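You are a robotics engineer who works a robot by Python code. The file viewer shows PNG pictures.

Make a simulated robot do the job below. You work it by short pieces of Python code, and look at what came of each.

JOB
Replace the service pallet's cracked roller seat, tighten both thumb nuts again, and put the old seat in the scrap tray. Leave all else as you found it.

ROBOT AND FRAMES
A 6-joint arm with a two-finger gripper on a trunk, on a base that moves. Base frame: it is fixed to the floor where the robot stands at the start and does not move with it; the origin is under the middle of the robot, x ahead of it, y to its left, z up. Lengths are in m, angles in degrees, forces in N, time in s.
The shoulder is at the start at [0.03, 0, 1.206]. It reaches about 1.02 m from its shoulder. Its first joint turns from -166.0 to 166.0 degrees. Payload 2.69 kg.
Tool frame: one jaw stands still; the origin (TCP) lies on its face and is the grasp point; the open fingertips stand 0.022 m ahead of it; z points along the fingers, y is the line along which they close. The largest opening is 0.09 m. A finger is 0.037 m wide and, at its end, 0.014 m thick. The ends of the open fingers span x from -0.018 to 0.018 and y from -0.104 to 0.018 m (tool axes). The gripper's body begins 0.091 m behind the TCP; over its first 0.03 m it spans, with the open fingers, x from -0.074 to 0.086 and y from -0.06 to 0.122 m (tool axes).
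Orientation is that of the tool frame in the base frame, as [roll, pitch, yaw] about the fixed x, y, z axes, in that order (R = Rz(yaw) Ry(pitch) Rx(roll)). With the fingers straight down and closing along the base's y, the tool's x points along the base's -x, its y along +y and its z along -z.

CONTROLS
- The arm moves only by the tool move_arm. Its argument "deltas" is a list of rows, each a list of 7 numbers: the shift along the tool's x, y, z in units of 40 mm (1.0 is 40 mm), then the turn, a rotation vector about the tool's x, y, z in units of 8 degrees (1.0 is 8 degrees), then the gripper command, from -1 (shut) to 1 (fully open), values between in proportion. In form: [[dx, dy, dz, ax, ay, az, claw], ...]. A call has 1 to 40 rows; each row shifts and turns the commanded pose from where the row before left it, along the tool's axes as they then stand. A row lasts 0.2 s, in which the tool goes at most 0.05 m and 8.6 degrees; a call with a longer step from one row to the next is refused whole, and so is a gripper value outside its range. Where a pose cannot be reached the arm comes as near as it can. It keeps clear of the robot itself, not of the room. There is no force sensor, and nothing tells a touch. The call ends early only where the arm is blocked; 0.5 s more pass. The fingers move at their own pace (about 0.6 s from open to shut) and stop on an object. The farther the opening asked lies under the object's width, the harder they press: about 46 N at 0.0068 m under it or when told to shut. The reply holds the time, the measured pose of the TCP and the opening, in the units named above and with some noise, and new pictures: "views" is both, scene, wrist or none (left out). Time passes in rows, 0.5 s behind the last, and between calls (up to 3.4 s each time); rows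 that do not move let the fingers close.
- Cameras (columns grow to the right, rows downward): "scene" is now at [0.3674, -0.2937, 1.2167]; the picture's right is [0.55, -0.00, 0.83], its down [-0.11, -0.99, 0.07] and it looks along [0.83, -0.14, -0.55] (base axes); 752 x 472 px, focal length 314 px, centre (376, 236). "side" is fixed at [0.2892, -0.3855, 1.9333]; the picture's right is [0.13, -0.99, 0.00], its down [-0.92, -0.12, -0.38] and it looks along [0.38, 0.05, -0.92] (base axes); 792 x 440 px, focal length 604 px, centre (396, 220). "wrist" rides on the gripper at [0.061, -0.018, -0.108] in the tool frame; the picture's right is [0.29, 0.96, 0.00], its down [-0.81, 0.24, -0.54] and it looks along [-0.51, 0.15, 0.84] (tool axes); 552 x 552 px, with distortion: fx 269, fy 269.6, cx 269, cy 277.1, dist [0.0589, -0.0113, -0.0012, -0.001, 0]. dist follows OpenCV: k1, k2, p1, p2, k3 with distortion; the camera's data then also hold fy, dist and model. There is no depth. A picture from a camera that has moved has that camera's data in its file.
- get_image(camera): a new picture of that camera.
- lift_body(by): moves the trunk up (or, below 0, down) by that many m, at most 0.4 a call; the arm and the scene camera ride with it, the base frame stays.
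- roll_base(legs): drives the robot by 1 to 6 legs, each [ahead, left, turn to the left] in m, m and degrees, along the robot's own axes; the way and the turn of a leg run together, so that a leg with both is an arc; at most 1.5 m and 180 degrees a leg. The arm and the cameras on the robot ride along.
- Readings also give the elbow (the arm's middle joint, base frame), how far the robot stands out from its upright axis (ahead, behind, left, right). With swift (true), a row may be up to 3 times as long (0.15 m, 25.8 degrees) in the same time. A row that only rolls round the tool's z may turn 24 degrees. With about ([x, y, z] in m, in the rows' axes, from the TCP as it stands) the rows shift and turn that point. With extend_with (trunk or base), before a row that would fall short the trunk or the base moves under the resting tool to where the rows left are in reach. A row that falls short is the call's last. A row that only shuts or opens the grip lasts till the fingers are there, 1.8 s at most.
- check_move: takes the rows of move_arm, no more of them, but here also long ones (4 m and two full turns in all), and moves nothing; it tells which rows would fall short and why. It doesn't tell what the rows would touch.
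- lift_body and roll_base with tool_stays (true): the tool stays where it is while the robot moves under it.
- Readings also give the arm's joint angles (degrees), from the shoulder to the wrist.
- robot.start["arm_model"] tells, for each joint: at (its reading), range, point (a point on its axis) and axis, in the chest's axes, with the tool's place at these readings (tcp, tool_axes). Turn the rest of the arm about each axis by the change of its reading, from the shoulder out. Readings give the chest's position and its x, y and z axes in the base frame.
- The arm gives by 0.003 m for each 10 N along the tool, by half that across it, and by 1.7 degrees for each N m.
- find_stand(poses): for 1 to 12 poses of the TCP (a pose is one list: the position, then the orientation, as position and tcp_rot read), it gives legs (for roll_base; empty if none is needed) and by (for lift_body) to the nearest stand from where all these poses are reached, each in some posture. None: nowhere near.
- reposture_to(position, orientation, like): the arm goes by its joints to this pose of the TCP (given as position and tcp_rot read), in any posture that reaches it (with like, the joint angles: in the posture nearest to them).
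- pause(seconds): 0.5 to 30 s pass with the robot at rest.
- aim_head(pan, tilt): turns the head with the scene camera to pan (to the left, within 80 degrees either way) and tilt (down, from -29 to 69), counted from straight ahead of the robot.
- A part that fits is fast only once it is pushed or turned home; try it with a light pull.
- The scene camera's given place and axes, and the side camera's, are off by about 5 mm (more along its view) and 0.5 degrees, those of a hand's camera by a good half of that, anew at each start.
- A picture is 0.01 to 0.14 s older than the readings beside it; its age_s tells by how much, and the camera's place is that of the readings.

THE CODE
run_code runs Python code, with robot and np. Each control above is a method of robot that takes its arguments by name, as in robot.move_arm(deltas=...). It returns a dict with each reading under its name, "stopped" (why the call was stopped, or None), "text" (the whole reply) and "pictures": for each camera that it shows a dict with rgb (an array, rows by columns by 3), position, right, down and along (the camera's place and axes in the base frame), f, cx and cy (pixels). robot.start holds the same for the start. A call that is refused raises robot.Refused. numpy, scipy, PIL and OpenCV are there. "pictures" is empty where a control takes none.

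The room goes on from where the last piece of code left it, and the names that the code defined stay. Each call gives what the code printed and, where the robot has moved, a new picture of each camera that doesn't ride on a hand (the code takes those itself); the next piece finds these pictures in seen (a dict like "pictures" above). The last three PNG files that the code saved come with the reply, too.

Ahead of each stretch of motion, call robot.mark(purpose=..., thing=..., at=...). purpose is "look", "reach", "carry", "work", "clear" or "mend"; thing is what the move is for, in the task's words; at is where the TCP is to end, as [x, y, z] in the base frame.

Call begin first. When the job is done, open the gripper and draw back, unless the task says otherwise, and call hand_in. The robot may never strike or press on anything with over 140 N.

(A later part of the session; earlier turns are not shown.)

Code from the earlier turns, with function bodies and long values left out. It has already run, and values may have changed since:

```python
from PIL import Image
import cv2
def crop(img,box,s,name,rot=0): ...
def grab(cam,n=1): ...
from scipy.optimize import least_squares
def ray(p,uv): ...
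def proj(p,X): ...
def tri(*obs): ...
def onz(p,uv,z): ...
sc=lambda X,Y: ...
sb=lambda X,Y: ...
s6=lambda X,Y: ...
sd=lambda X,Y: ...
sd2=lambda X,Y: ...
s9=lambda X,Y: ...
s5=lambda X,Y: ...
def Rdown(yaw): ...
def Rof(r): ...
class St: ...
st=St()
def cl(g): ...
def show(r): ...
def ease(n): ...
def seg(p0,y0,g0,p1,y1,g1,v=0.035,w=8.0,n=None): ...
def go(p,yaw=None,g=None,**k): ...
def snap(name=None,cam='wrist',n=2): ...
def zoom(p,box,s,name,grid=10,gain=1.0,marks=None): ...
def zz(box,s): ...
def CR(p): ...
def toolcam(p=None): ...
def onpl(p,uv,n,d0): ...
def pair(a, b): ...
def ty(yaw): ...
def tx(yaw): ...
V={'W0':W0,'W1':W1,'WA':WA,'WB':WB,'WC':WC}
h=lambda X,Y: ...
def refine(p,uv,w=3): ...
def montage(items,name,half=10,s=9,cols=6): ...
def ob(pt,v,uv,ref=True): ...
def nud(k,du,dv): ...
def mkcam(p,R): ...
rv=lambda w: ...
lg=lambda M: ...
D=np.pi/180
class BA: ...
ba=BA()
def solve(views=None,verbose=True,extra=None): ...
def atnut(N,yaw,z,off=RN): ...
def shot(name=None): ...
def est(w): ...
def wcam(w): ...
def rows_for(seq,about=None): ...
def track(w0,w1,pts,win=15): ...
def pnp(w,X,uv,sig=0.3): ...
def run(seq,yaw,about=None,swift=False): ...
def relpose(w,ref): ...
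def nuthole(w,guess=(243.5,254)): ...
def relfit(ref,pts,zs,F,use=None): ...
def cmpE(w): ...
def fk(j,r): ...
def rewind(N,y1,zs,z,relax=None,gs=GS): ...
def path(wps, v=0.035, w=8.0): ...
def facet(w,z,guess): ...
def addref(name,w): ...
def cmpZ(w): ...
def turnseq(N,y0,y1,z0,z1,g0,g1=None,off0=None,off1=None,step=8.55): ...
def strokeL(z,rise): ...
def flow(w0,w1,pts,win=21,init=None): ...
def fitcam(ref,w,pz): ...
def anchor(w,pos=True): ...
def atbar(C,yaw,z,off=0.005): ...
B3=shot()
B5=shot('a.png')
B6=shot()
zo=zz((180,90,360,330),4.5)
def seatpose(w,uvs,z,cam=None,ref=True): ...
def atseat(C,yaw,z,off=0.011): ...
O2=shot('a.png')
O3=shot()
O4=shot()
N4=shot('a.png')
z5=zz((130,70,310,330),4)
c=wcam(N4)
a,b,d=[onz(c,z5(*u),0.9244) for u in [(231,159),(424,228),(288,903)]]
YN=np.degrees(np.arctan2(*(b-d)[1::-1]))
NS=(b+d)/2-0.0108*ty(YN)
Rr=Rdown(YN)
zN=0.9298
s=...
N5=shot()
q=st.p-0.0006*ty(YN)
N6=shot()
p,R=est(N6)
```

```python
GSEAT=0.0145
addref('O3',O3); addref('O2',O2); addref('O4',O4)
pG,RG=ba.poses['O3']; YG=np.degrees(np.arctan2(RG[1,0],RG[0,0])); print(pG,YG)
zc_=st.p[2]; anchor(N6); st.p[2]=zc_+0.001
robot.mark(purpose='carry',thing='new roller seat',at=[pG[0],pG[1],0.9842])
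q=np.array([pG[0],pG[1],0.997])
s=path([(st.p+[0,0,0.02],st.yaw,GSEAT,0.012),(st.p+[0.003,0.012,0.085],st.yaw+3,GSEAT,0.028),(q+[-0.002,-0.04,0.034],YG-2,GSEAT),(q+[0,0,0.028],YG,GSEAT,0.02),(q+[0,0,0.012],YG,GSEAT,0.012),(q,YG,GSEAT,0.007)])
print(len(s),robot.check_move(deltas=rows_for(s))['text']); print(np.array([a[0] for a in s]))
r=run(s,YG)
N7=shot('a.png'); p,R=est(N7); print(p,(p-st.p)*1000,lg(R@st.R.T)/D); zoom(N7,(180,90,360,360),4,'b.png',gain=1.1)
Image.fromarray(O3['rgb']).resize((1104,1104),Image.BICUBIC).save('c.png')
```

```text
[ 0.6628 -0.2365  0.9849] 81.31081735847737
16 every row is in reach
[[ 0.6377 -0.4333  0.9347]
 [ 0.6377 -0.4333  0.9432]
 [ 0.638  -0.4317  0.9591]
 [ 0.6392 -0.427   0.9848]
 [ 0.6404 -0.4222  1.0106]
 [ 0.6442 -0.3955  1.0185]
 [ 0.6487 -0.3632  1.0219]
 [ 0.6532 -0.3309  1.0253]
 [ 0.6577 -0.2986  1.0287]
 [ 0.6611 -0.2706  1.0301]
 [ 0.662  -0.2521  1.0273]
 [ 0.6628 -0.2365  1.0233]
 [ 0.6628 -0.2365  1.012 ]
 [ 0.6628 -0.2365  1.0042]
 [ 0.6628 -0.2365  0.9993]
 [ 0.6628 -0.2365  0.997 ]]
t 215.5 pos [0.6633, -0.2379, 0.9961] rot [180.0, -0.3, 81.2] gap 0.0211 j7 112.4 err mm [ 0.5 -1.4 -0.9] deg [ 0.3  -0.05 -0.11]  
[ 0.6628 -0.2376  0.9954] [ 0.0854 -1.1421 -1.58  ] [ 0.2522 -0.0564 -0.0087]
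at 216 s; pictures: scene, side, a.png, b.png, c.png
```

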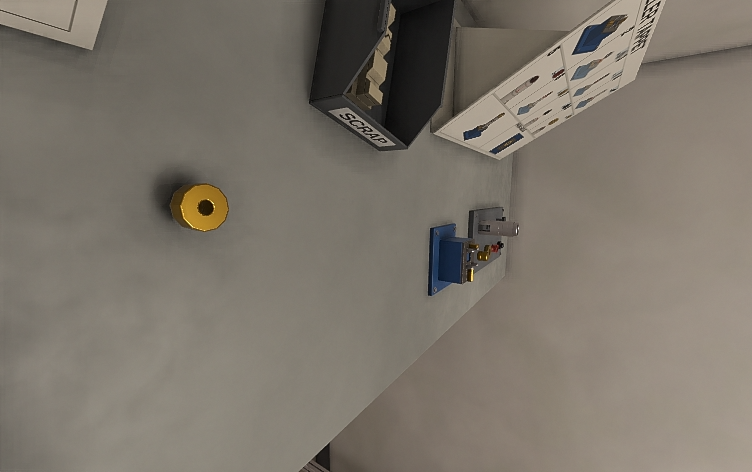

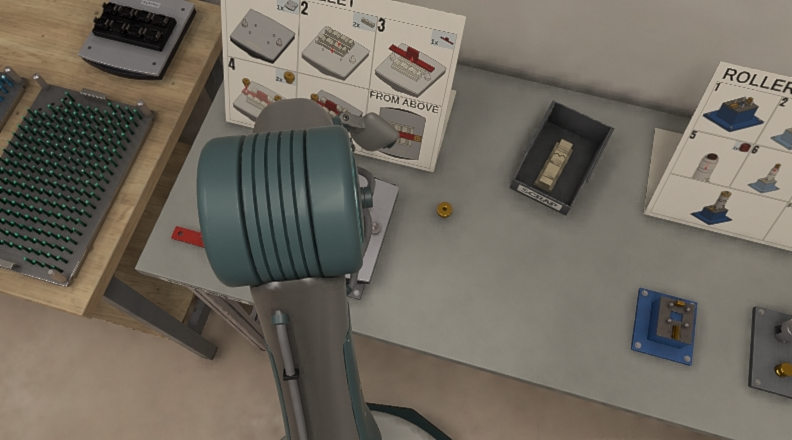

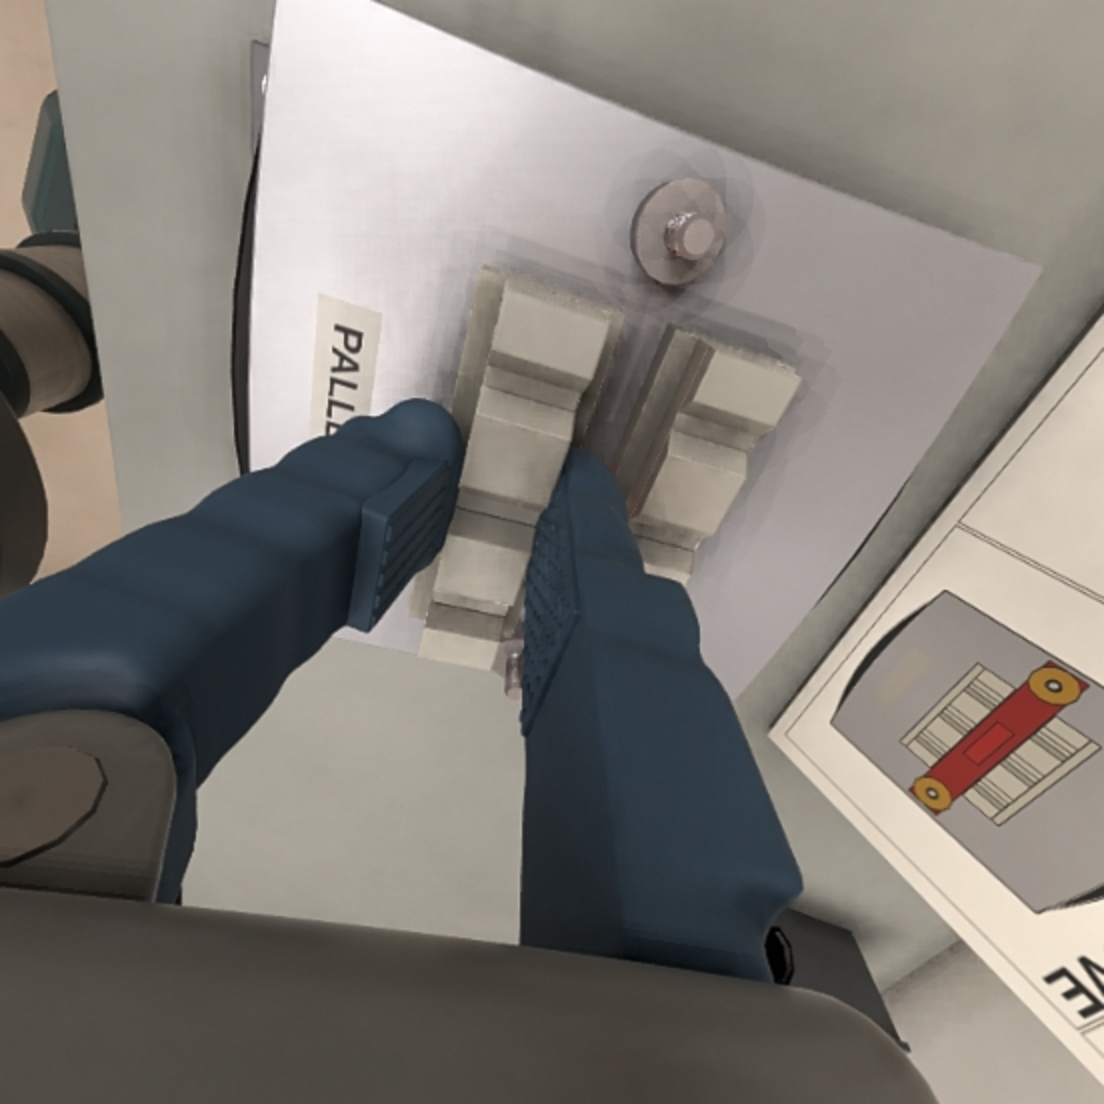

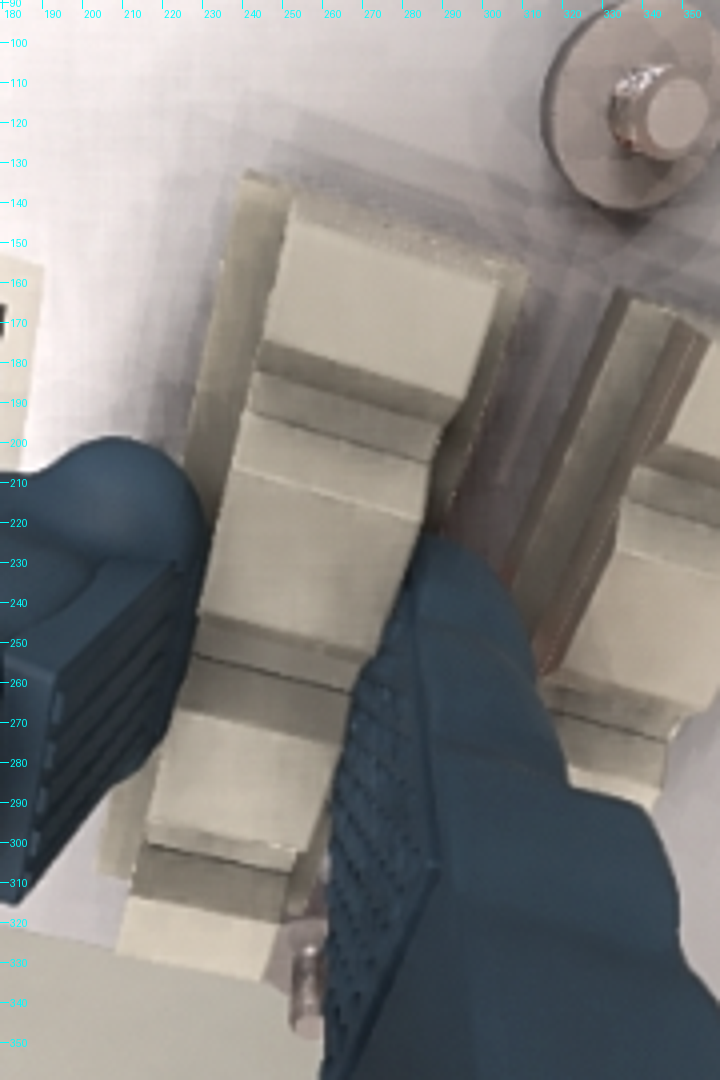

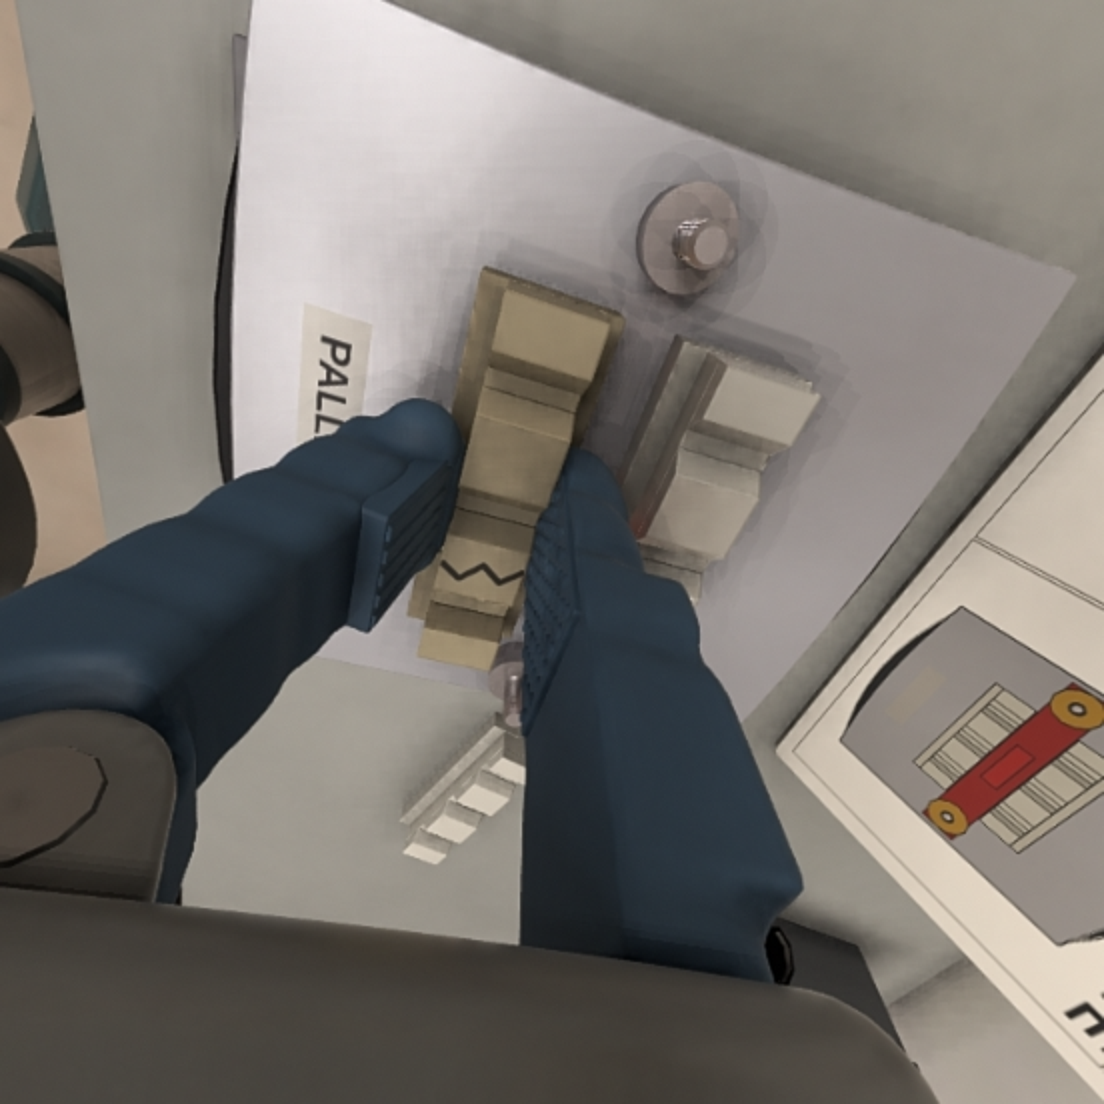

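```python
def rays(c,uv):
    K=np.array([[c['f'],0,c['cx']],[0,c['fy'],c['cy']],[0,0,1]])
    xy=cv2.undistortPointsIter(np.array(uv,float).reshape(-1,1,2),K,np.array(c['dist']),None,None,(3,30,1e-9)).reshape(-1,2)
    return c['along']+xy[:,:1]*c['right']+xy[:,1:]*c['down']
def fit2(ref,w,pz,hw=8,verbose=True,guess=None):
    c0=ba.cam[ref]; p0,R0=ba.poses[ref]; p,R=est(w) if guess is None else guess
    g0=cv2.cvtColor(V[ref]['rgb'],cv2.COLOR_RGB2GRAY).astype(np.float32); g1=cv2.cvtColor(w['rgb'],cv2.COLOR_RGB2GRAY).astype(np.float32)
    X=np.array([onz(c0,a[:2],a[2]) for a in pz])
    for it in range(2):
        c=mkcam(p+R@ba.tt,R@ba.Rt); pr=proj(c,X); T_=[];ok=[]
        for Xi,u in zip(X,pr):
            u0,v0=int(round(u[0]))-hw,int(round(u[1]))-hw
            gu,gv=np.meshgrid(np.arange(u0,u0+2*hw+1),np.arange(v0,v0+2*hw+1)); d=rays(c,np.c_[gu.ravel(),gv.ravel()])
            Y=c['position']+d*((Xi[2]-c['position'][2])/d[:,2])[:,None]; m=proj(c0,Y).astype(np.float32).reshape(2*hw+1,2*hw+1,2)
            t=cv2.remap(g0,m[...,0],m[...,1],cv2.INTER_CUBIC); M=np.array([[1,0,u0],[0,1,v0]],np.float32)
            try:
                cc,M=cv2.findTransformECC(t,g1,M,cv2.MOTION_TRANSLATION,(3,60,1e-5),None,1); dd=M[:,2]-[u0,v0]
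                T_.append(u+dd); ok.append(cc>0.85 and np.linalg.norm(dd)<5)
            except Exception: T_.append(u); ok.append(False)
        T_=np.array(T_); ok=np.array(ok); pe,Re=est(w)
        def f(x):
            pp,RR=p+x[:3],rv(x[3:])@R
            return np.r_[(proj(mkcam(pp+RR@ba.tt,RR@ba.Rt),X[ok])-T_[ok]).ravel(),lg(RR@Re.T)[:2]/(0.15*D)*0.2]
        s=least_squares(f,np.zeros(6),x_scale=0.001,loss='soft_l1',f_scale=0.2); p,R=p+s.x[:3],rv(s.x[3:])@R
    if verbose: print('n',ok.sum(),'of',len(ok),'d mm',((p-p0)*1000).round(2),'deg',(lg(R@R0.T)/D).round(2),'med res',np.median(np.abs(s.fun)).round(2),'max',np.abs(s.fun).max().round(2))
    return p,R
palO=[(354.5,122,.9768),(538,136,.9505),(152,152,.9505),(186,161,.9505),(168,175,.9505),(163,195,.9505),(339,168,.957),(362,181,.9768),(409,198,.9768),(351,208,.9768),(395,223,.9768),(361,279,.9768),(257,357,.9768),(339,225,.971)]
tabO=[(389,375,.9026),(488,269,.92),(481,303,.93),(116,17,.905),(421,368,.94)]
p,R=fit2('O3',N7,palO); fit2('O3',O2,palO); fit2('O3',O4,palO)
bot=np.array([0,-0.011,0.0334])
for x in (0.036,-0.036): print('hole offset',((p+R@(bot+[x,0,0]))-(pG+RG@(bot+[x,0,0])))*1000)
sp=[(252,144),(304,161),(209,328),(245,335),(241,134),(311,157),(228,253),(267,262),(243,193),(286,205)]
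print(flow(O3,N7,sp,9)); print(flow(N6,N7,sp,9))
```

```text
n 14 of 14 d mm [-0.04 -0.98 10.25] deg [ 0.24 -0.05  0.07] med res 0.1 max 3.72
n 14 of 14 d mm [ 0.32 -0.01 -0.12] deg [-0.01 -0.37 -0.05] med res 0.08 max 0.33
n 14 of 14 d mm [-0.12  0.07  5.34] deg [ 0.06  0.19 -0.  ] med res 0.08 max 0.37
hole offset [-0.0641 -0.8414 10.4078]
hole offset [ 0.0261 -0.8543 10.0953]
[[ 0.0419 -1.713   0.776 ]
 [-0.3391 -1.4895  0.7743]
 [    nan     nan     nan]
 [ 0.256   1.2092  0.8416]
 [-0.4439 -0.8888  0.8937]
 [    nan     nan     nan]
 [ 0.0643 -0.1748  0.9851]
 [ 0.3061 -0.127   0.9659]
 [-0.3842 -0.9436  0.8832]
 [ 0.1629 -0.7356  0.9763]]
[[ 0.1801 -0.4433  0.9697]
 [-0.2149 -0.5304  0.9325]
 [ 0.1594 -0.526   0.8892]
 [-0.6675 -0.1186  0.758 ]
 [    nan     nan     nan]
 [ 0.2744 -1.168   0.91  ]
 [ 0.1278 -0.3293  0.858 ]
 [ 0.0918 -0.26    0.979 ]
 [ 0.2323 -0.1188  0.9533]
 [-0.1203 -0.0687  0.9956]]
at 216 s; pictures: none, as the robot has not moved
```

```python
st.p=p.copy()
q=np.array([pG[0],pG[1]-0.0001,0.9830])
robot.mark(purpose='carry',thing='new roller seat',at=[q[0],q[1],0.9842])
s=[(np.array([q[0],q[1],z_]),st.R,GSEAT) for z_ in (0.994,0.992,0.990,0.988,0.986,0.9843,0.9830)]
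r=run(s,YG)
N8=shot('a.png'); pe,Re=est(N8); print(pe,(pe-st.p)*1000,lg(Re@st.R.T)/D); zoom(N8,(180,90,360,360),4,'b.png',gain=1.1)
p,R=fit2('O3',N8,palO); fit2('O3',N8,tabO); print(flow(N7,N8,sp,9))
```

```text
t 217.1 pos [0.6626, -0.2372, 0.9856] rot [180.0, -0.1, 81.3] gap 0.0211 j7 112.9 err mm [-0.2 -0.6  2.6] deg [ 0.1  -0.02 -0.01]  
[ 0.6628 -0.2368  0.9853] [ 0.0496 -0.2552  2.2948] [ 0.0692 -0.0288  0.0546]
n 14 of 14 d mm [ 0.06 -0.57 -0.09] deg [ 0.19 -0.02  0.05] med res 0.06 max 2.11
n 5 of 5 d mm [ 0.1  -0.62 -0.02] deg [ 0.05 -0.06  0.06] med res 0.01 max 0.05
[[-0.0222  0.7755  0.9763]
 [ 0.1577  0.2282  0.987 ]
 [ 0.3408 -0.0386  0.8779]
 [ 1.2111 -2.8646  0.8899]
 [-0.2319 -0.2516  0.9193]
 [-0.391   0.9609  0.8048]
 [ 0.0072  0.0384  0.9989]
 [ 0.0047  0.0913  0.9972]
 [ 0.0209  0.1212  0.99  ]
 [-0.0553  0.0876  0.9979]]
at 217 s; pictures: scene, side, a.png, b.png
```

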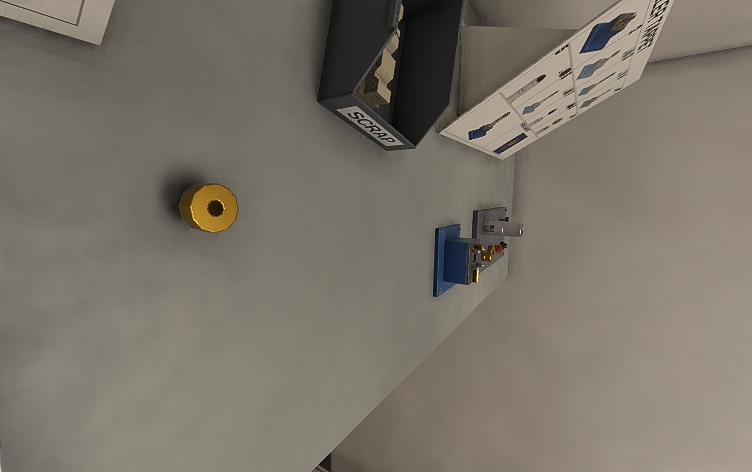

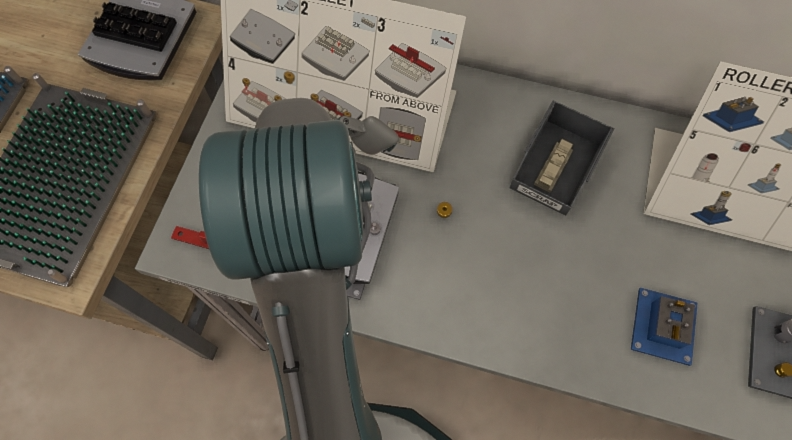

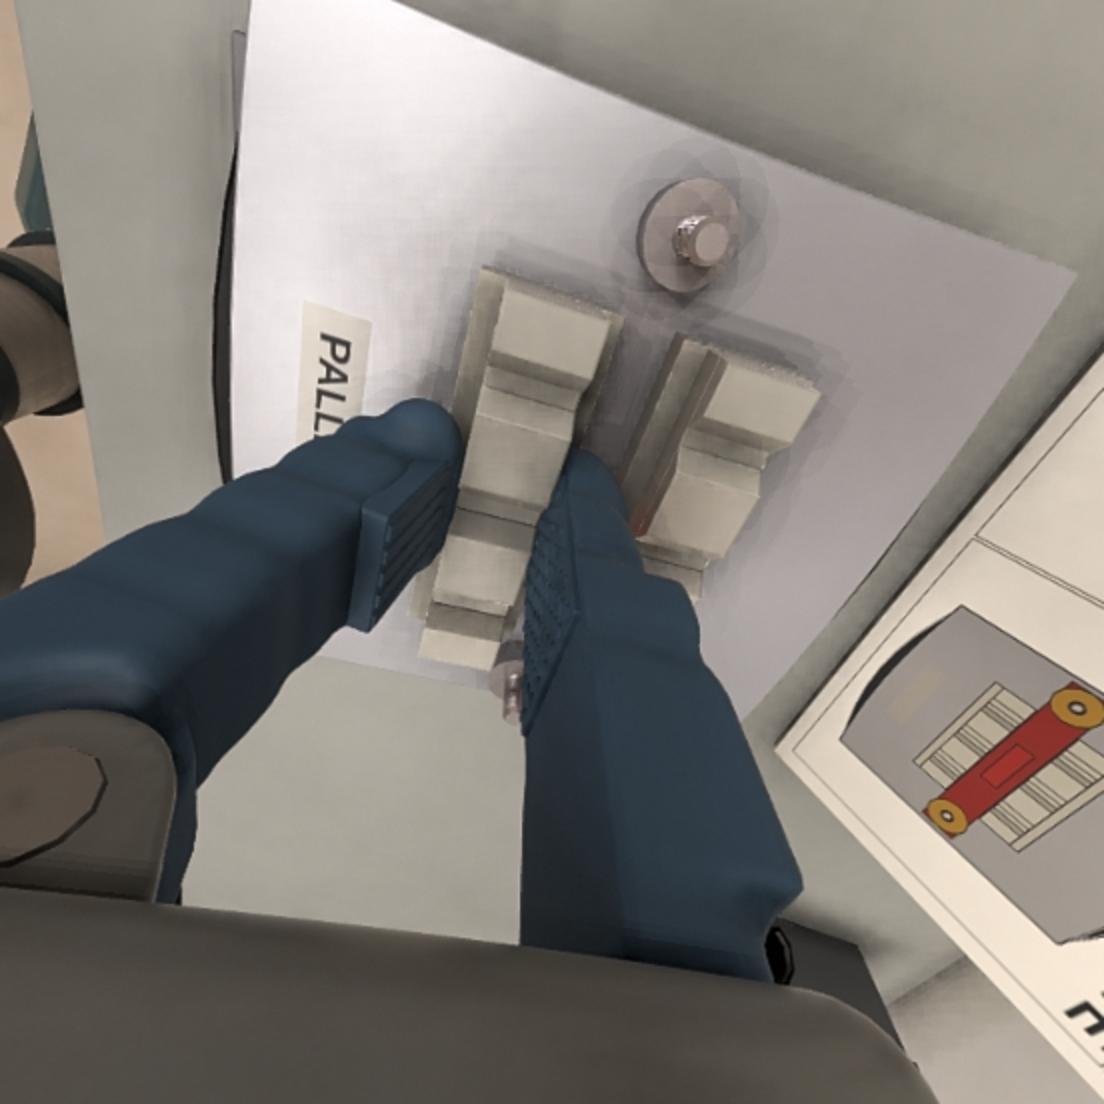

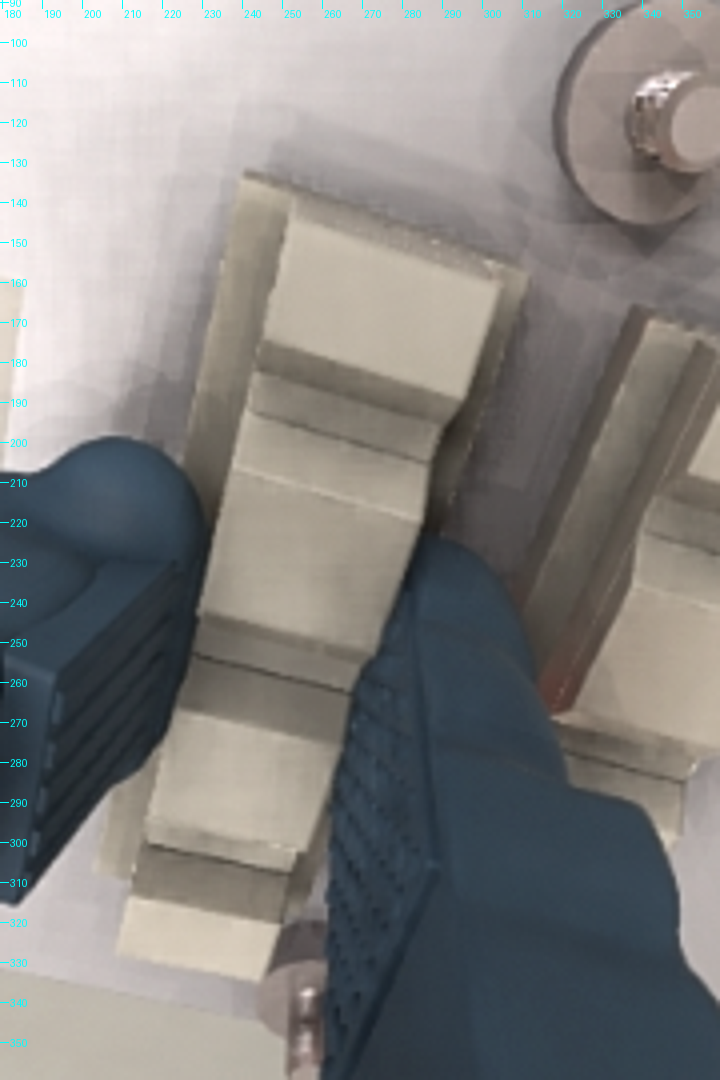

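```python
robot.mark(purpose='work',thing='new roller seat',at=[st.p[0],st.p[1],0.9845])
r=run([(st.p-[0,0,0.001],st.R,GSEAT),(st.p-[0,0,0.002],st.R,GSEAT)],YG)
N9=shot(); p,R=fit2('O3',N9,palO); fit2('O3',N9,tabO); print(flow(N8,N9,sp[6:],9))
```

```text
t 217.7 pos [0.6627, -0.237, 0.9856] rot [180.0, 0.0, 81.3] gap 0.0211 j7 113.2 err mm [-0.1 -0.4  4.6] deg [ 0.    0.   -0.01]  
n 14 of 14 d mm [ 0.12 -0.35 -0.18] deg [ 0.07 -0.09  0.04] med res 0.11 max 1.97
n 5 of 5 d mm [ 0.12 -0.38 -0.08] deg [-0.07 -0.11  0.05] med res 0.02 max 0.08
[[ 0.0101  0.0128  0.9993]
 [-0.0203 -0.0563  0.9981]
 [ 0.0523 -0.0444  0.9976]
 [ 0.0239  0.0214  0.9992]]
at 218 s; pictures: scene, side
```

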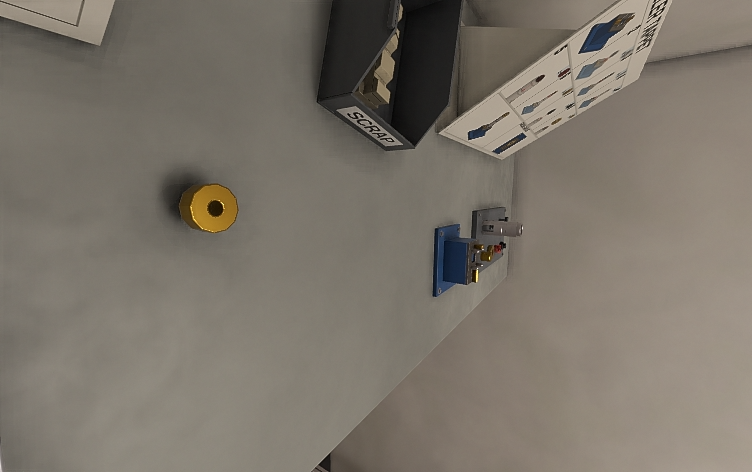

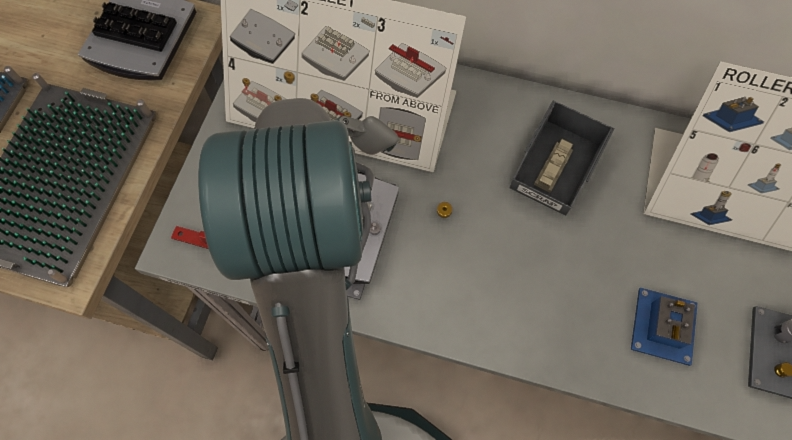

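```python
robot.mark(purpose='clear',thing='new roller seat',at=[st.p[0],st.p[1],1.02])
p0=st.p+[0,0,0.0032]; Rr=st.R; o=0.0025*ty(YG)
s=[(p0,Rr,GSEAT),(p0,Rr,GSEAT),(p0,Rr,0.030),(p0+o*0.8+[0,0,0.002],Rr,0.030),(p0+o+[0,0,0.011],Rr,0.030),(p0+o+[0,0,0.026],Rr,0.030),(p0+o+[0,0,0.034],Rr,0.030)]
r=run(s,YG); N10=shot('a.png'); zoom(N10,(180,90,360,330),4.5,'b.png',gain=1.1)
pe,Re=est(N10); print(pe,(pe-st.p)*1000)
anchor(N10)
addref('B5',B5); addref('B3',B3); addref('B6',B6)
pB5,RB5=ba.poses['B5']; YB5=np.degrees(np.arctan2(RB5[1,0],RB5[0,0]))
q=pB5+0.004*ty(YB5)+[0,0,0.036]
robot.mark(purpose='reach',thing='clamp bar',at=pB5.tolist())
s=path([(st.p+[-0.005,0.04,0.008],YG,0.028),(q*[1,1,0]+[0.005,-0.035,1.01],YB5,0.024),(q,YB5,0.023,0.02)])
r=run(s,YB5); B7=shot('c.png'); pe,Re=est(B7); print(pe,(pe-st.p)*1000)
```

```text
t 219.6 pos [0.6649, -0.2391, 1.0182] rot [-180.0, 0.0, 81.4] gap 0.0298 j7 112.8 err mm [-0.3 -2.1  0. ] deg [0.   0.   0.09]  
[ 0.664  -0.2381  1.0184] [-1.1818 -1.1586  0.1663]
t 222.1 pos [0.6318, -0.0227, 0.9749] rot [179.9, 0.0, 81.2] gap 0.0234 j7 137.2 err mm [1.2 0.6 0.4] deg [-0.02 -0.1   0.01]  
[ 0.6322 -0.0228  0.9747] [1.5226 0.525  0.2488]
at 222 s; pictures: scene, side, a.png, b.png, c.png
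```

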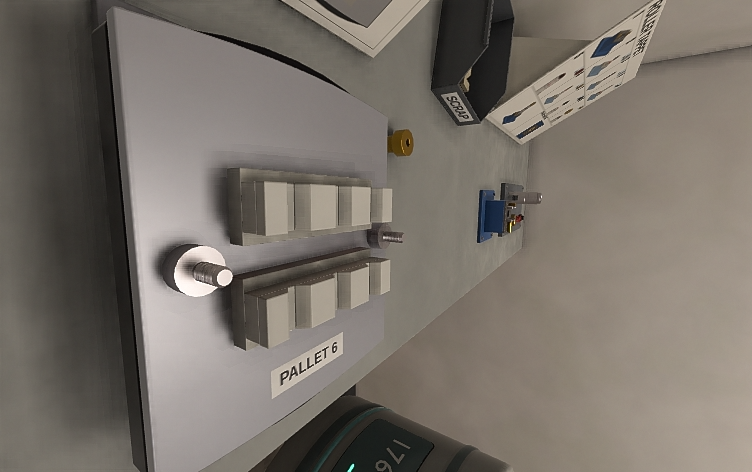

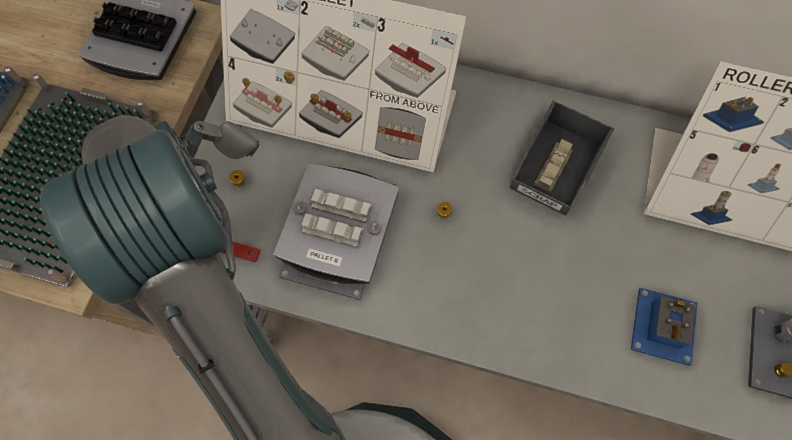

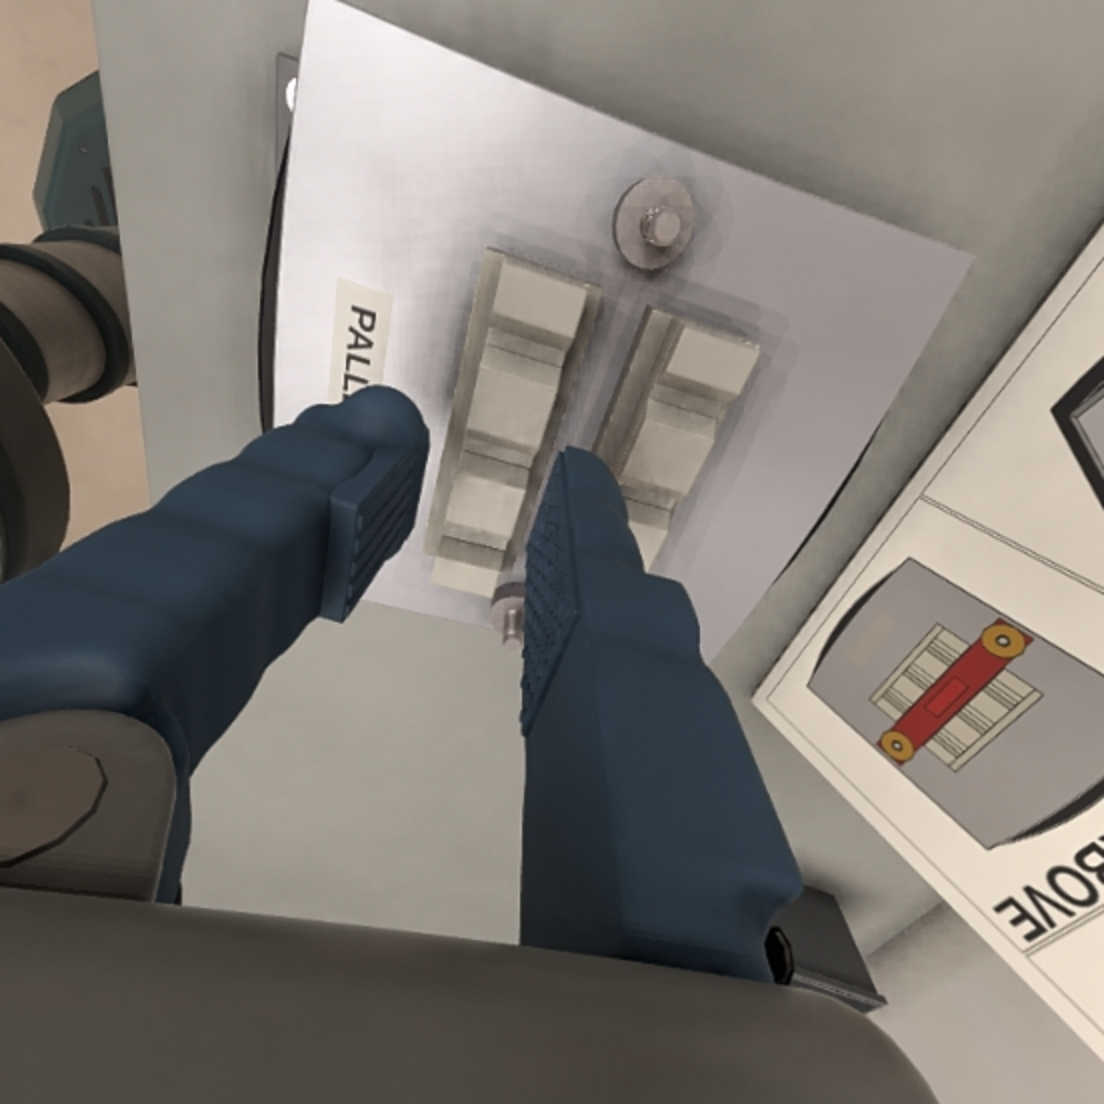

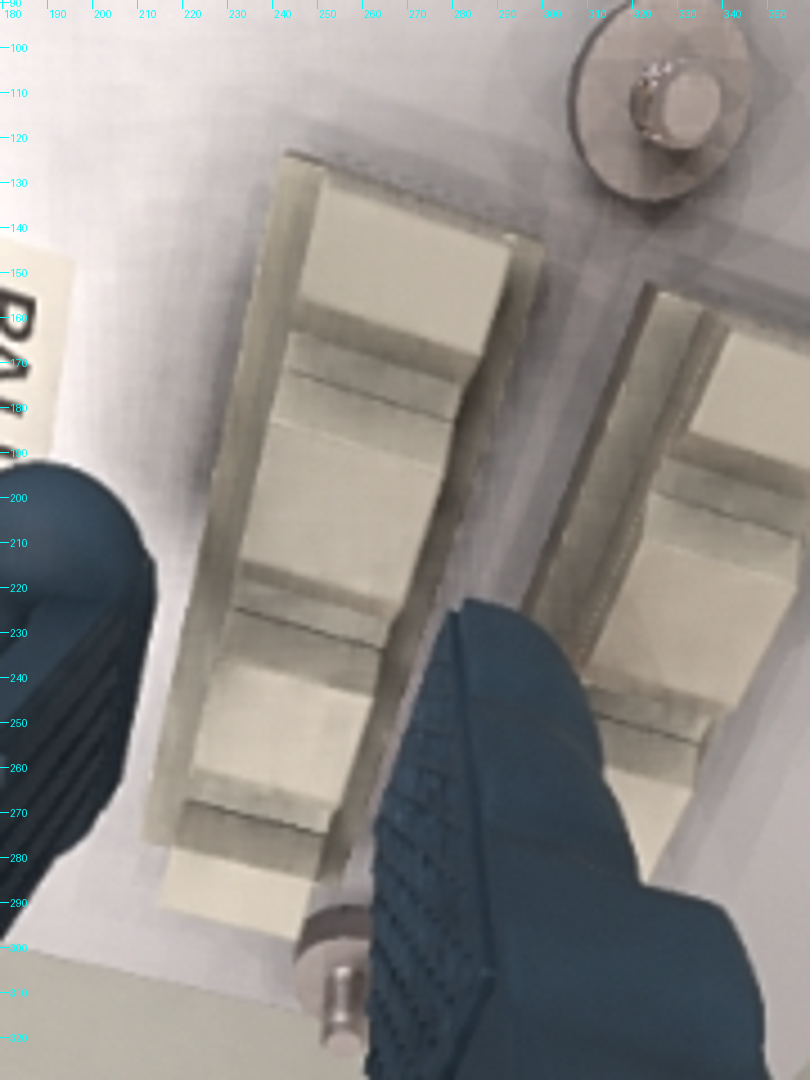

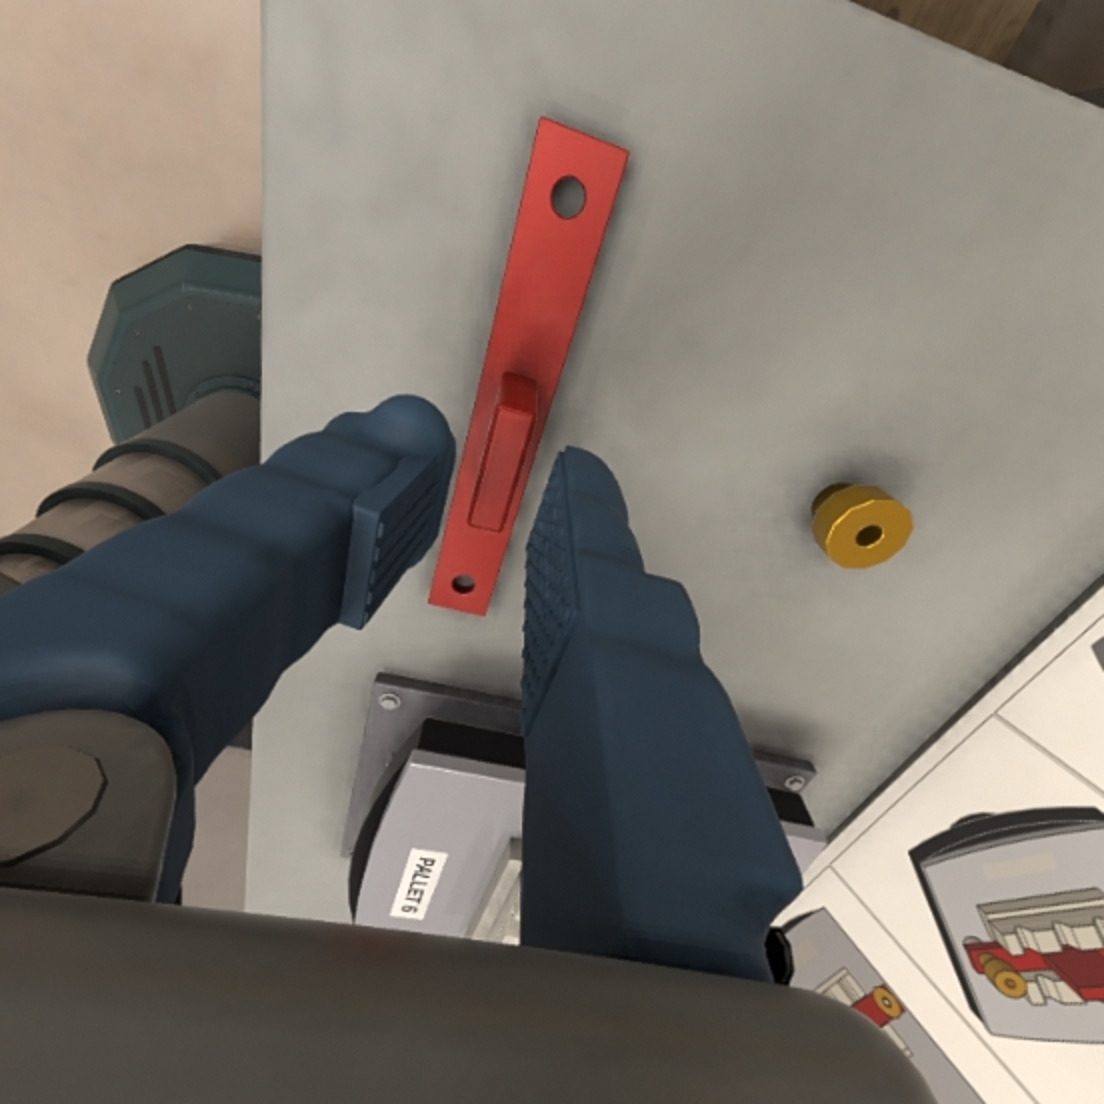

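```python
barB5=[(285,48,.9047),(340,69,.9047),(301,98,.9047),(214,333,.9047),(247,339,.9047),(233,322,.9047)]
p,R=fit2('B5',B7,barB5,hw=12)
anchor(B7); st.p=p.copy()
q=pB5+[0,0,0.0005]; Rr=Rdown(YB5); o=ty(YB5)
s=[(q+o*a+[0,0,dz],Rr,g) for a,dz,g in [(0.004,0.029,0.022),(0.004,0.018,0.021),(0.0035,0.008,0.020),(0.0025,0.002,0.018),(0.0005,0,0.015),(-0.0005,0,0.015),(-0.0005,0,0.015),(-0.0005,0,0.0)]]
r=run(s,YB5); B8=shot(); pe,Re=est(B8); print(pe,(pe-st.p)*1000); zoom(B8,(190,30,370,350),3.5,'a.png',gain=1.3)
p,R=fit2('B5',B8,barB5,hw=12)
```

```text
n 5 of 6 d mm [ 5.79  0.53 36.71] deg [-0.13 -0.14  0.08] med res 0.07 max 0.18
t 224.1 pos [0.6263, -0.0213, 0.9393] rot [180.0, -0.1, 81.0] gap 0.0109 j7 138.0 err mm [0.1 1.3 0.3] deg [ 0.1  -0.02 -0.19]  
[ 0.6261 -0.0219  0.9393] [-0.1025  0.732   0.2969]
n 6 of 6 d mm [0.13 0.75 1.14] deg [ 0.03 -0.23 -0.04] med res 0.03 max 0.1
at 224 s; pictures: scene, side, a.png
```

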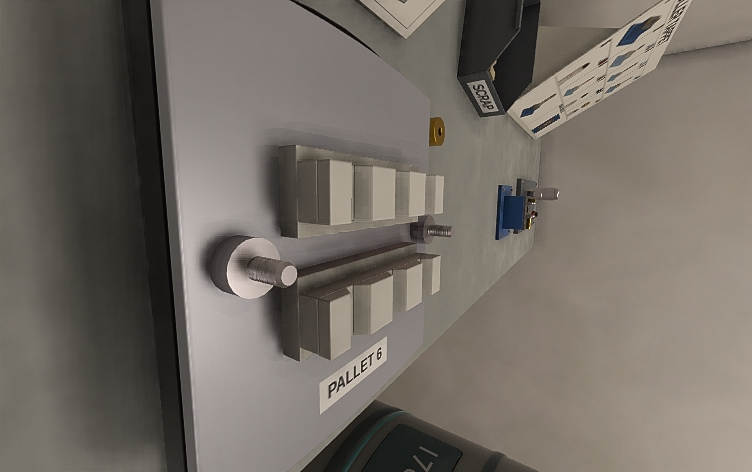

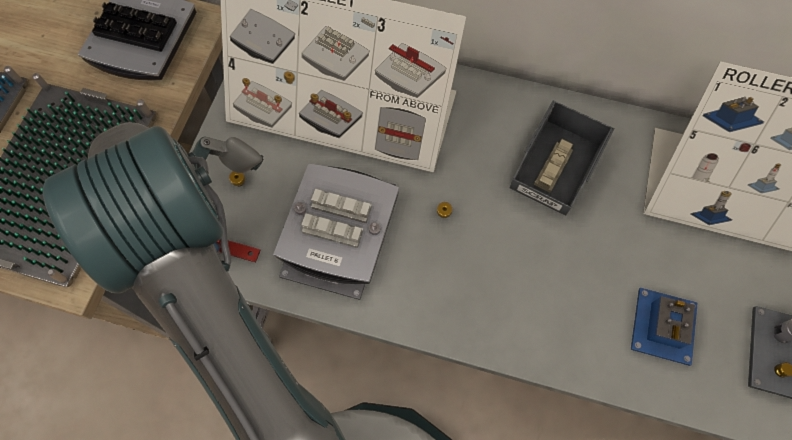

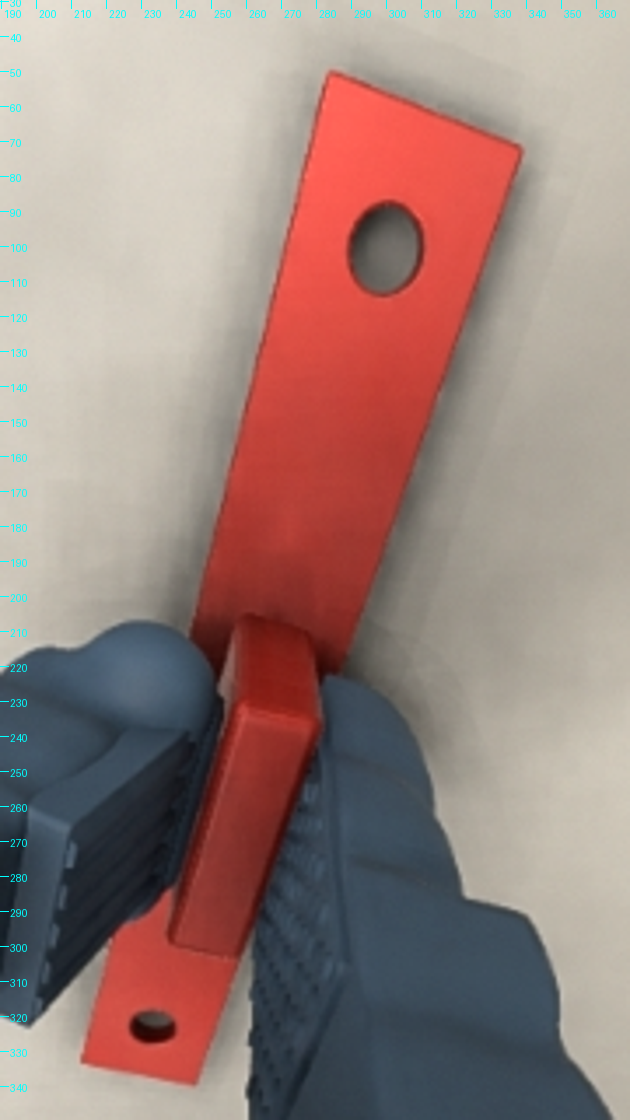

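```python
def ellc(w,box,test):
    a=w['rgb'].astype(float)[box[1]:box[3],box[0]:box[2]]; m=test(a).astype(np.uint8)
    n,lab=cv2.connectedComponents(m); k=lab[lab.shape[0]//2,lab.shape[1]//2]; ys,xs=np.nonzero(lab==k)
    return np.array([xs.mean()+box[0],ys.mean()+box[1]])
notred=lambda a:(a[...,0]-a[...,1])<45
zt=0.9396-0.9047
hl=ellc(B8,(280,82,320,120),notred); hr=ellc(B8,(222,314,245,332),notred); print(hl,hr)
HL=onpl(ba.tool,hl,(0,0,1),zt); HR=onpl(ba.tool,hr,(0,0,1),zt); print(HL,HR,np.linalg.norm(HL-HR))
cs=np.array([onpl(ba.tool,zz((190,30,370,350),3.5)(*u),(0,0,1),zt) for u in [(330,70),(524,148),(81,1061),(197,1085)]]); print(cs,cs.mean(0))
# studs and seat gap in the pallet, from the last picture of it
p10,R10=fit2('O3',N10,palO); c10=mkcam(p10+R10@ba.tt,R10@ba.Rt); print('table',); fit2('O3',N10,tabO)
SL=onz(c10,zo(690,108),0.9768); SR=onz(c10,zo(344,1040),0.9768); print(SL,SR,np.linalg.norm(SL-SR))
g=[onz(c10,zo(*u),0.9768) for u in [(511,248),(733,330),(301,939)]]; M=(SL+SR)/2; YP=np.degrees(np.arctan2(*(SL-SR)[1::-1])); print(M,YP,[((a-M)@ty(YP)).round(4) for a in g])
```

```text
[299.7405 100.8193] [233.     322.4054]
[ 0.0673 -0.0059  0.0349] [-0.0677 -0.006   0.0349] 0.1350397159887053
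[[ 0.081  -0.0179  0.0349]
 [ 0.0811  0.0064  0.0349]
 [-0.0814 -0.0179  0.0349]
 [-0.0814  0.0067  0.0349]] [-0.0002 -0.0057  0.0349]
n 10 of 14 d mm [ 2.17 -1.47 33.21] deg [-0.19  0.08  0.09] med res 0.1 max 1.1
table
n 5 of 5 d mm [-0.69 -1.07 33.13] deg [-0.11 -0.06  0.3 ] med res 0.13 max 2.39
[ 0.686  -0.1732  0.9768] [ 0.665  -0.3062  0.9768] 0.13461744501567374
[ 0.6755 -0.2397  0.9768] 81.06013056836186 [np.float64(-0.0134), np.float64(0.0137), np.float64(-0.0119)]
at 224 s; pictures: none, as the robot has not moved
```

```python
zc_=st.p[2]; anchor(B8)
YP=81.15; BT=np.array([-0.0002,-0.0058,0.0349])
q=M+[0,0,0]-Rdown(YP)@BT; q[2]=1.0235
robot.mark(purpose='carry',thing='clamp bar',at=[q[0],q[1],1.0016])
s=path([(st.p+[0,0,0.02],st.yaw,0,0.012),(st.p+[0.002,-0.004,0.085],st.yaw,0,0.028),(st.p*[1,1,0]+[0.012,-0.04,1.04],YP,0),(q+[-0.002,0.025,0.017],YP,0),(q+[0,0,0.012],YP,0,0.015),(q,YP,0,0.006)])
print(len(s),robot.check_move(deltas=rows_for(s))['text'])
r=run(s,YP); B9=shot('a.png'); pe,Re=est(B9); print(pe,(pe-st.p)*1000,lg(Re@st.R.T)/D); zoom(B9,(190,30,370,350),3.5,'b.png',gain=1.3)
palB=[(482,120,.9505),(125,132,.9505),(156,141,.9505),(140,155,.9505),(137,180,.9505),(138,228,.9505),(361,170,.9768),(349,197,.9768),(338,220,.9768),(317,160,.9768),(309,184,.9768)]
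p,R=fit2('B3',B9,palB); p2,R2=fit2('O3',B9,palO); print(p,p2)
for pp,RR in ((p,R),(p2,R2)): print('holes - studs',((pp+RR@HL-SL)*1000).round(2),((pp+RR@HR-SR)*1000).round(2))
```

```text
16 every row is in reach
t 227.7 pos [0.6812, -0.2409, 1.0218] rot [-179.9, -0.1, 81.0] gap 0.0109 j7 112.3 err mm [-0.1 -0.5 -1.7] deg [ 0.11  0.08 -0.15]  
[ 0.681  -0.2412  1.0225] [-0.3137 -0.8459 -0.9851] [-0.0085  0.0375 -0.1893]
n 8 of 11 d mm [ 0.49  0.12 21.7 ] deg [-0.01 -0.28 -0.22] med res 0.11 max 1.16
n 4 of 14 d mm [18.7  -4.51 37.39] deg [-0.04 -0.12 -0.22] med res 0.06 max 0.17
[ 0.6817 -0.2406  1.0225] [ 0.6815 -0.241   1.0223]
holes - studs [ 0.39 -0.07 10.59] [ 0.2  -0.46 10.89]
holes - studs [ 0.1  -0.4  10.57] [ 0.05 -0.82 10.59]
at 228 s; pictures: scene, side, a.png, b.png
```

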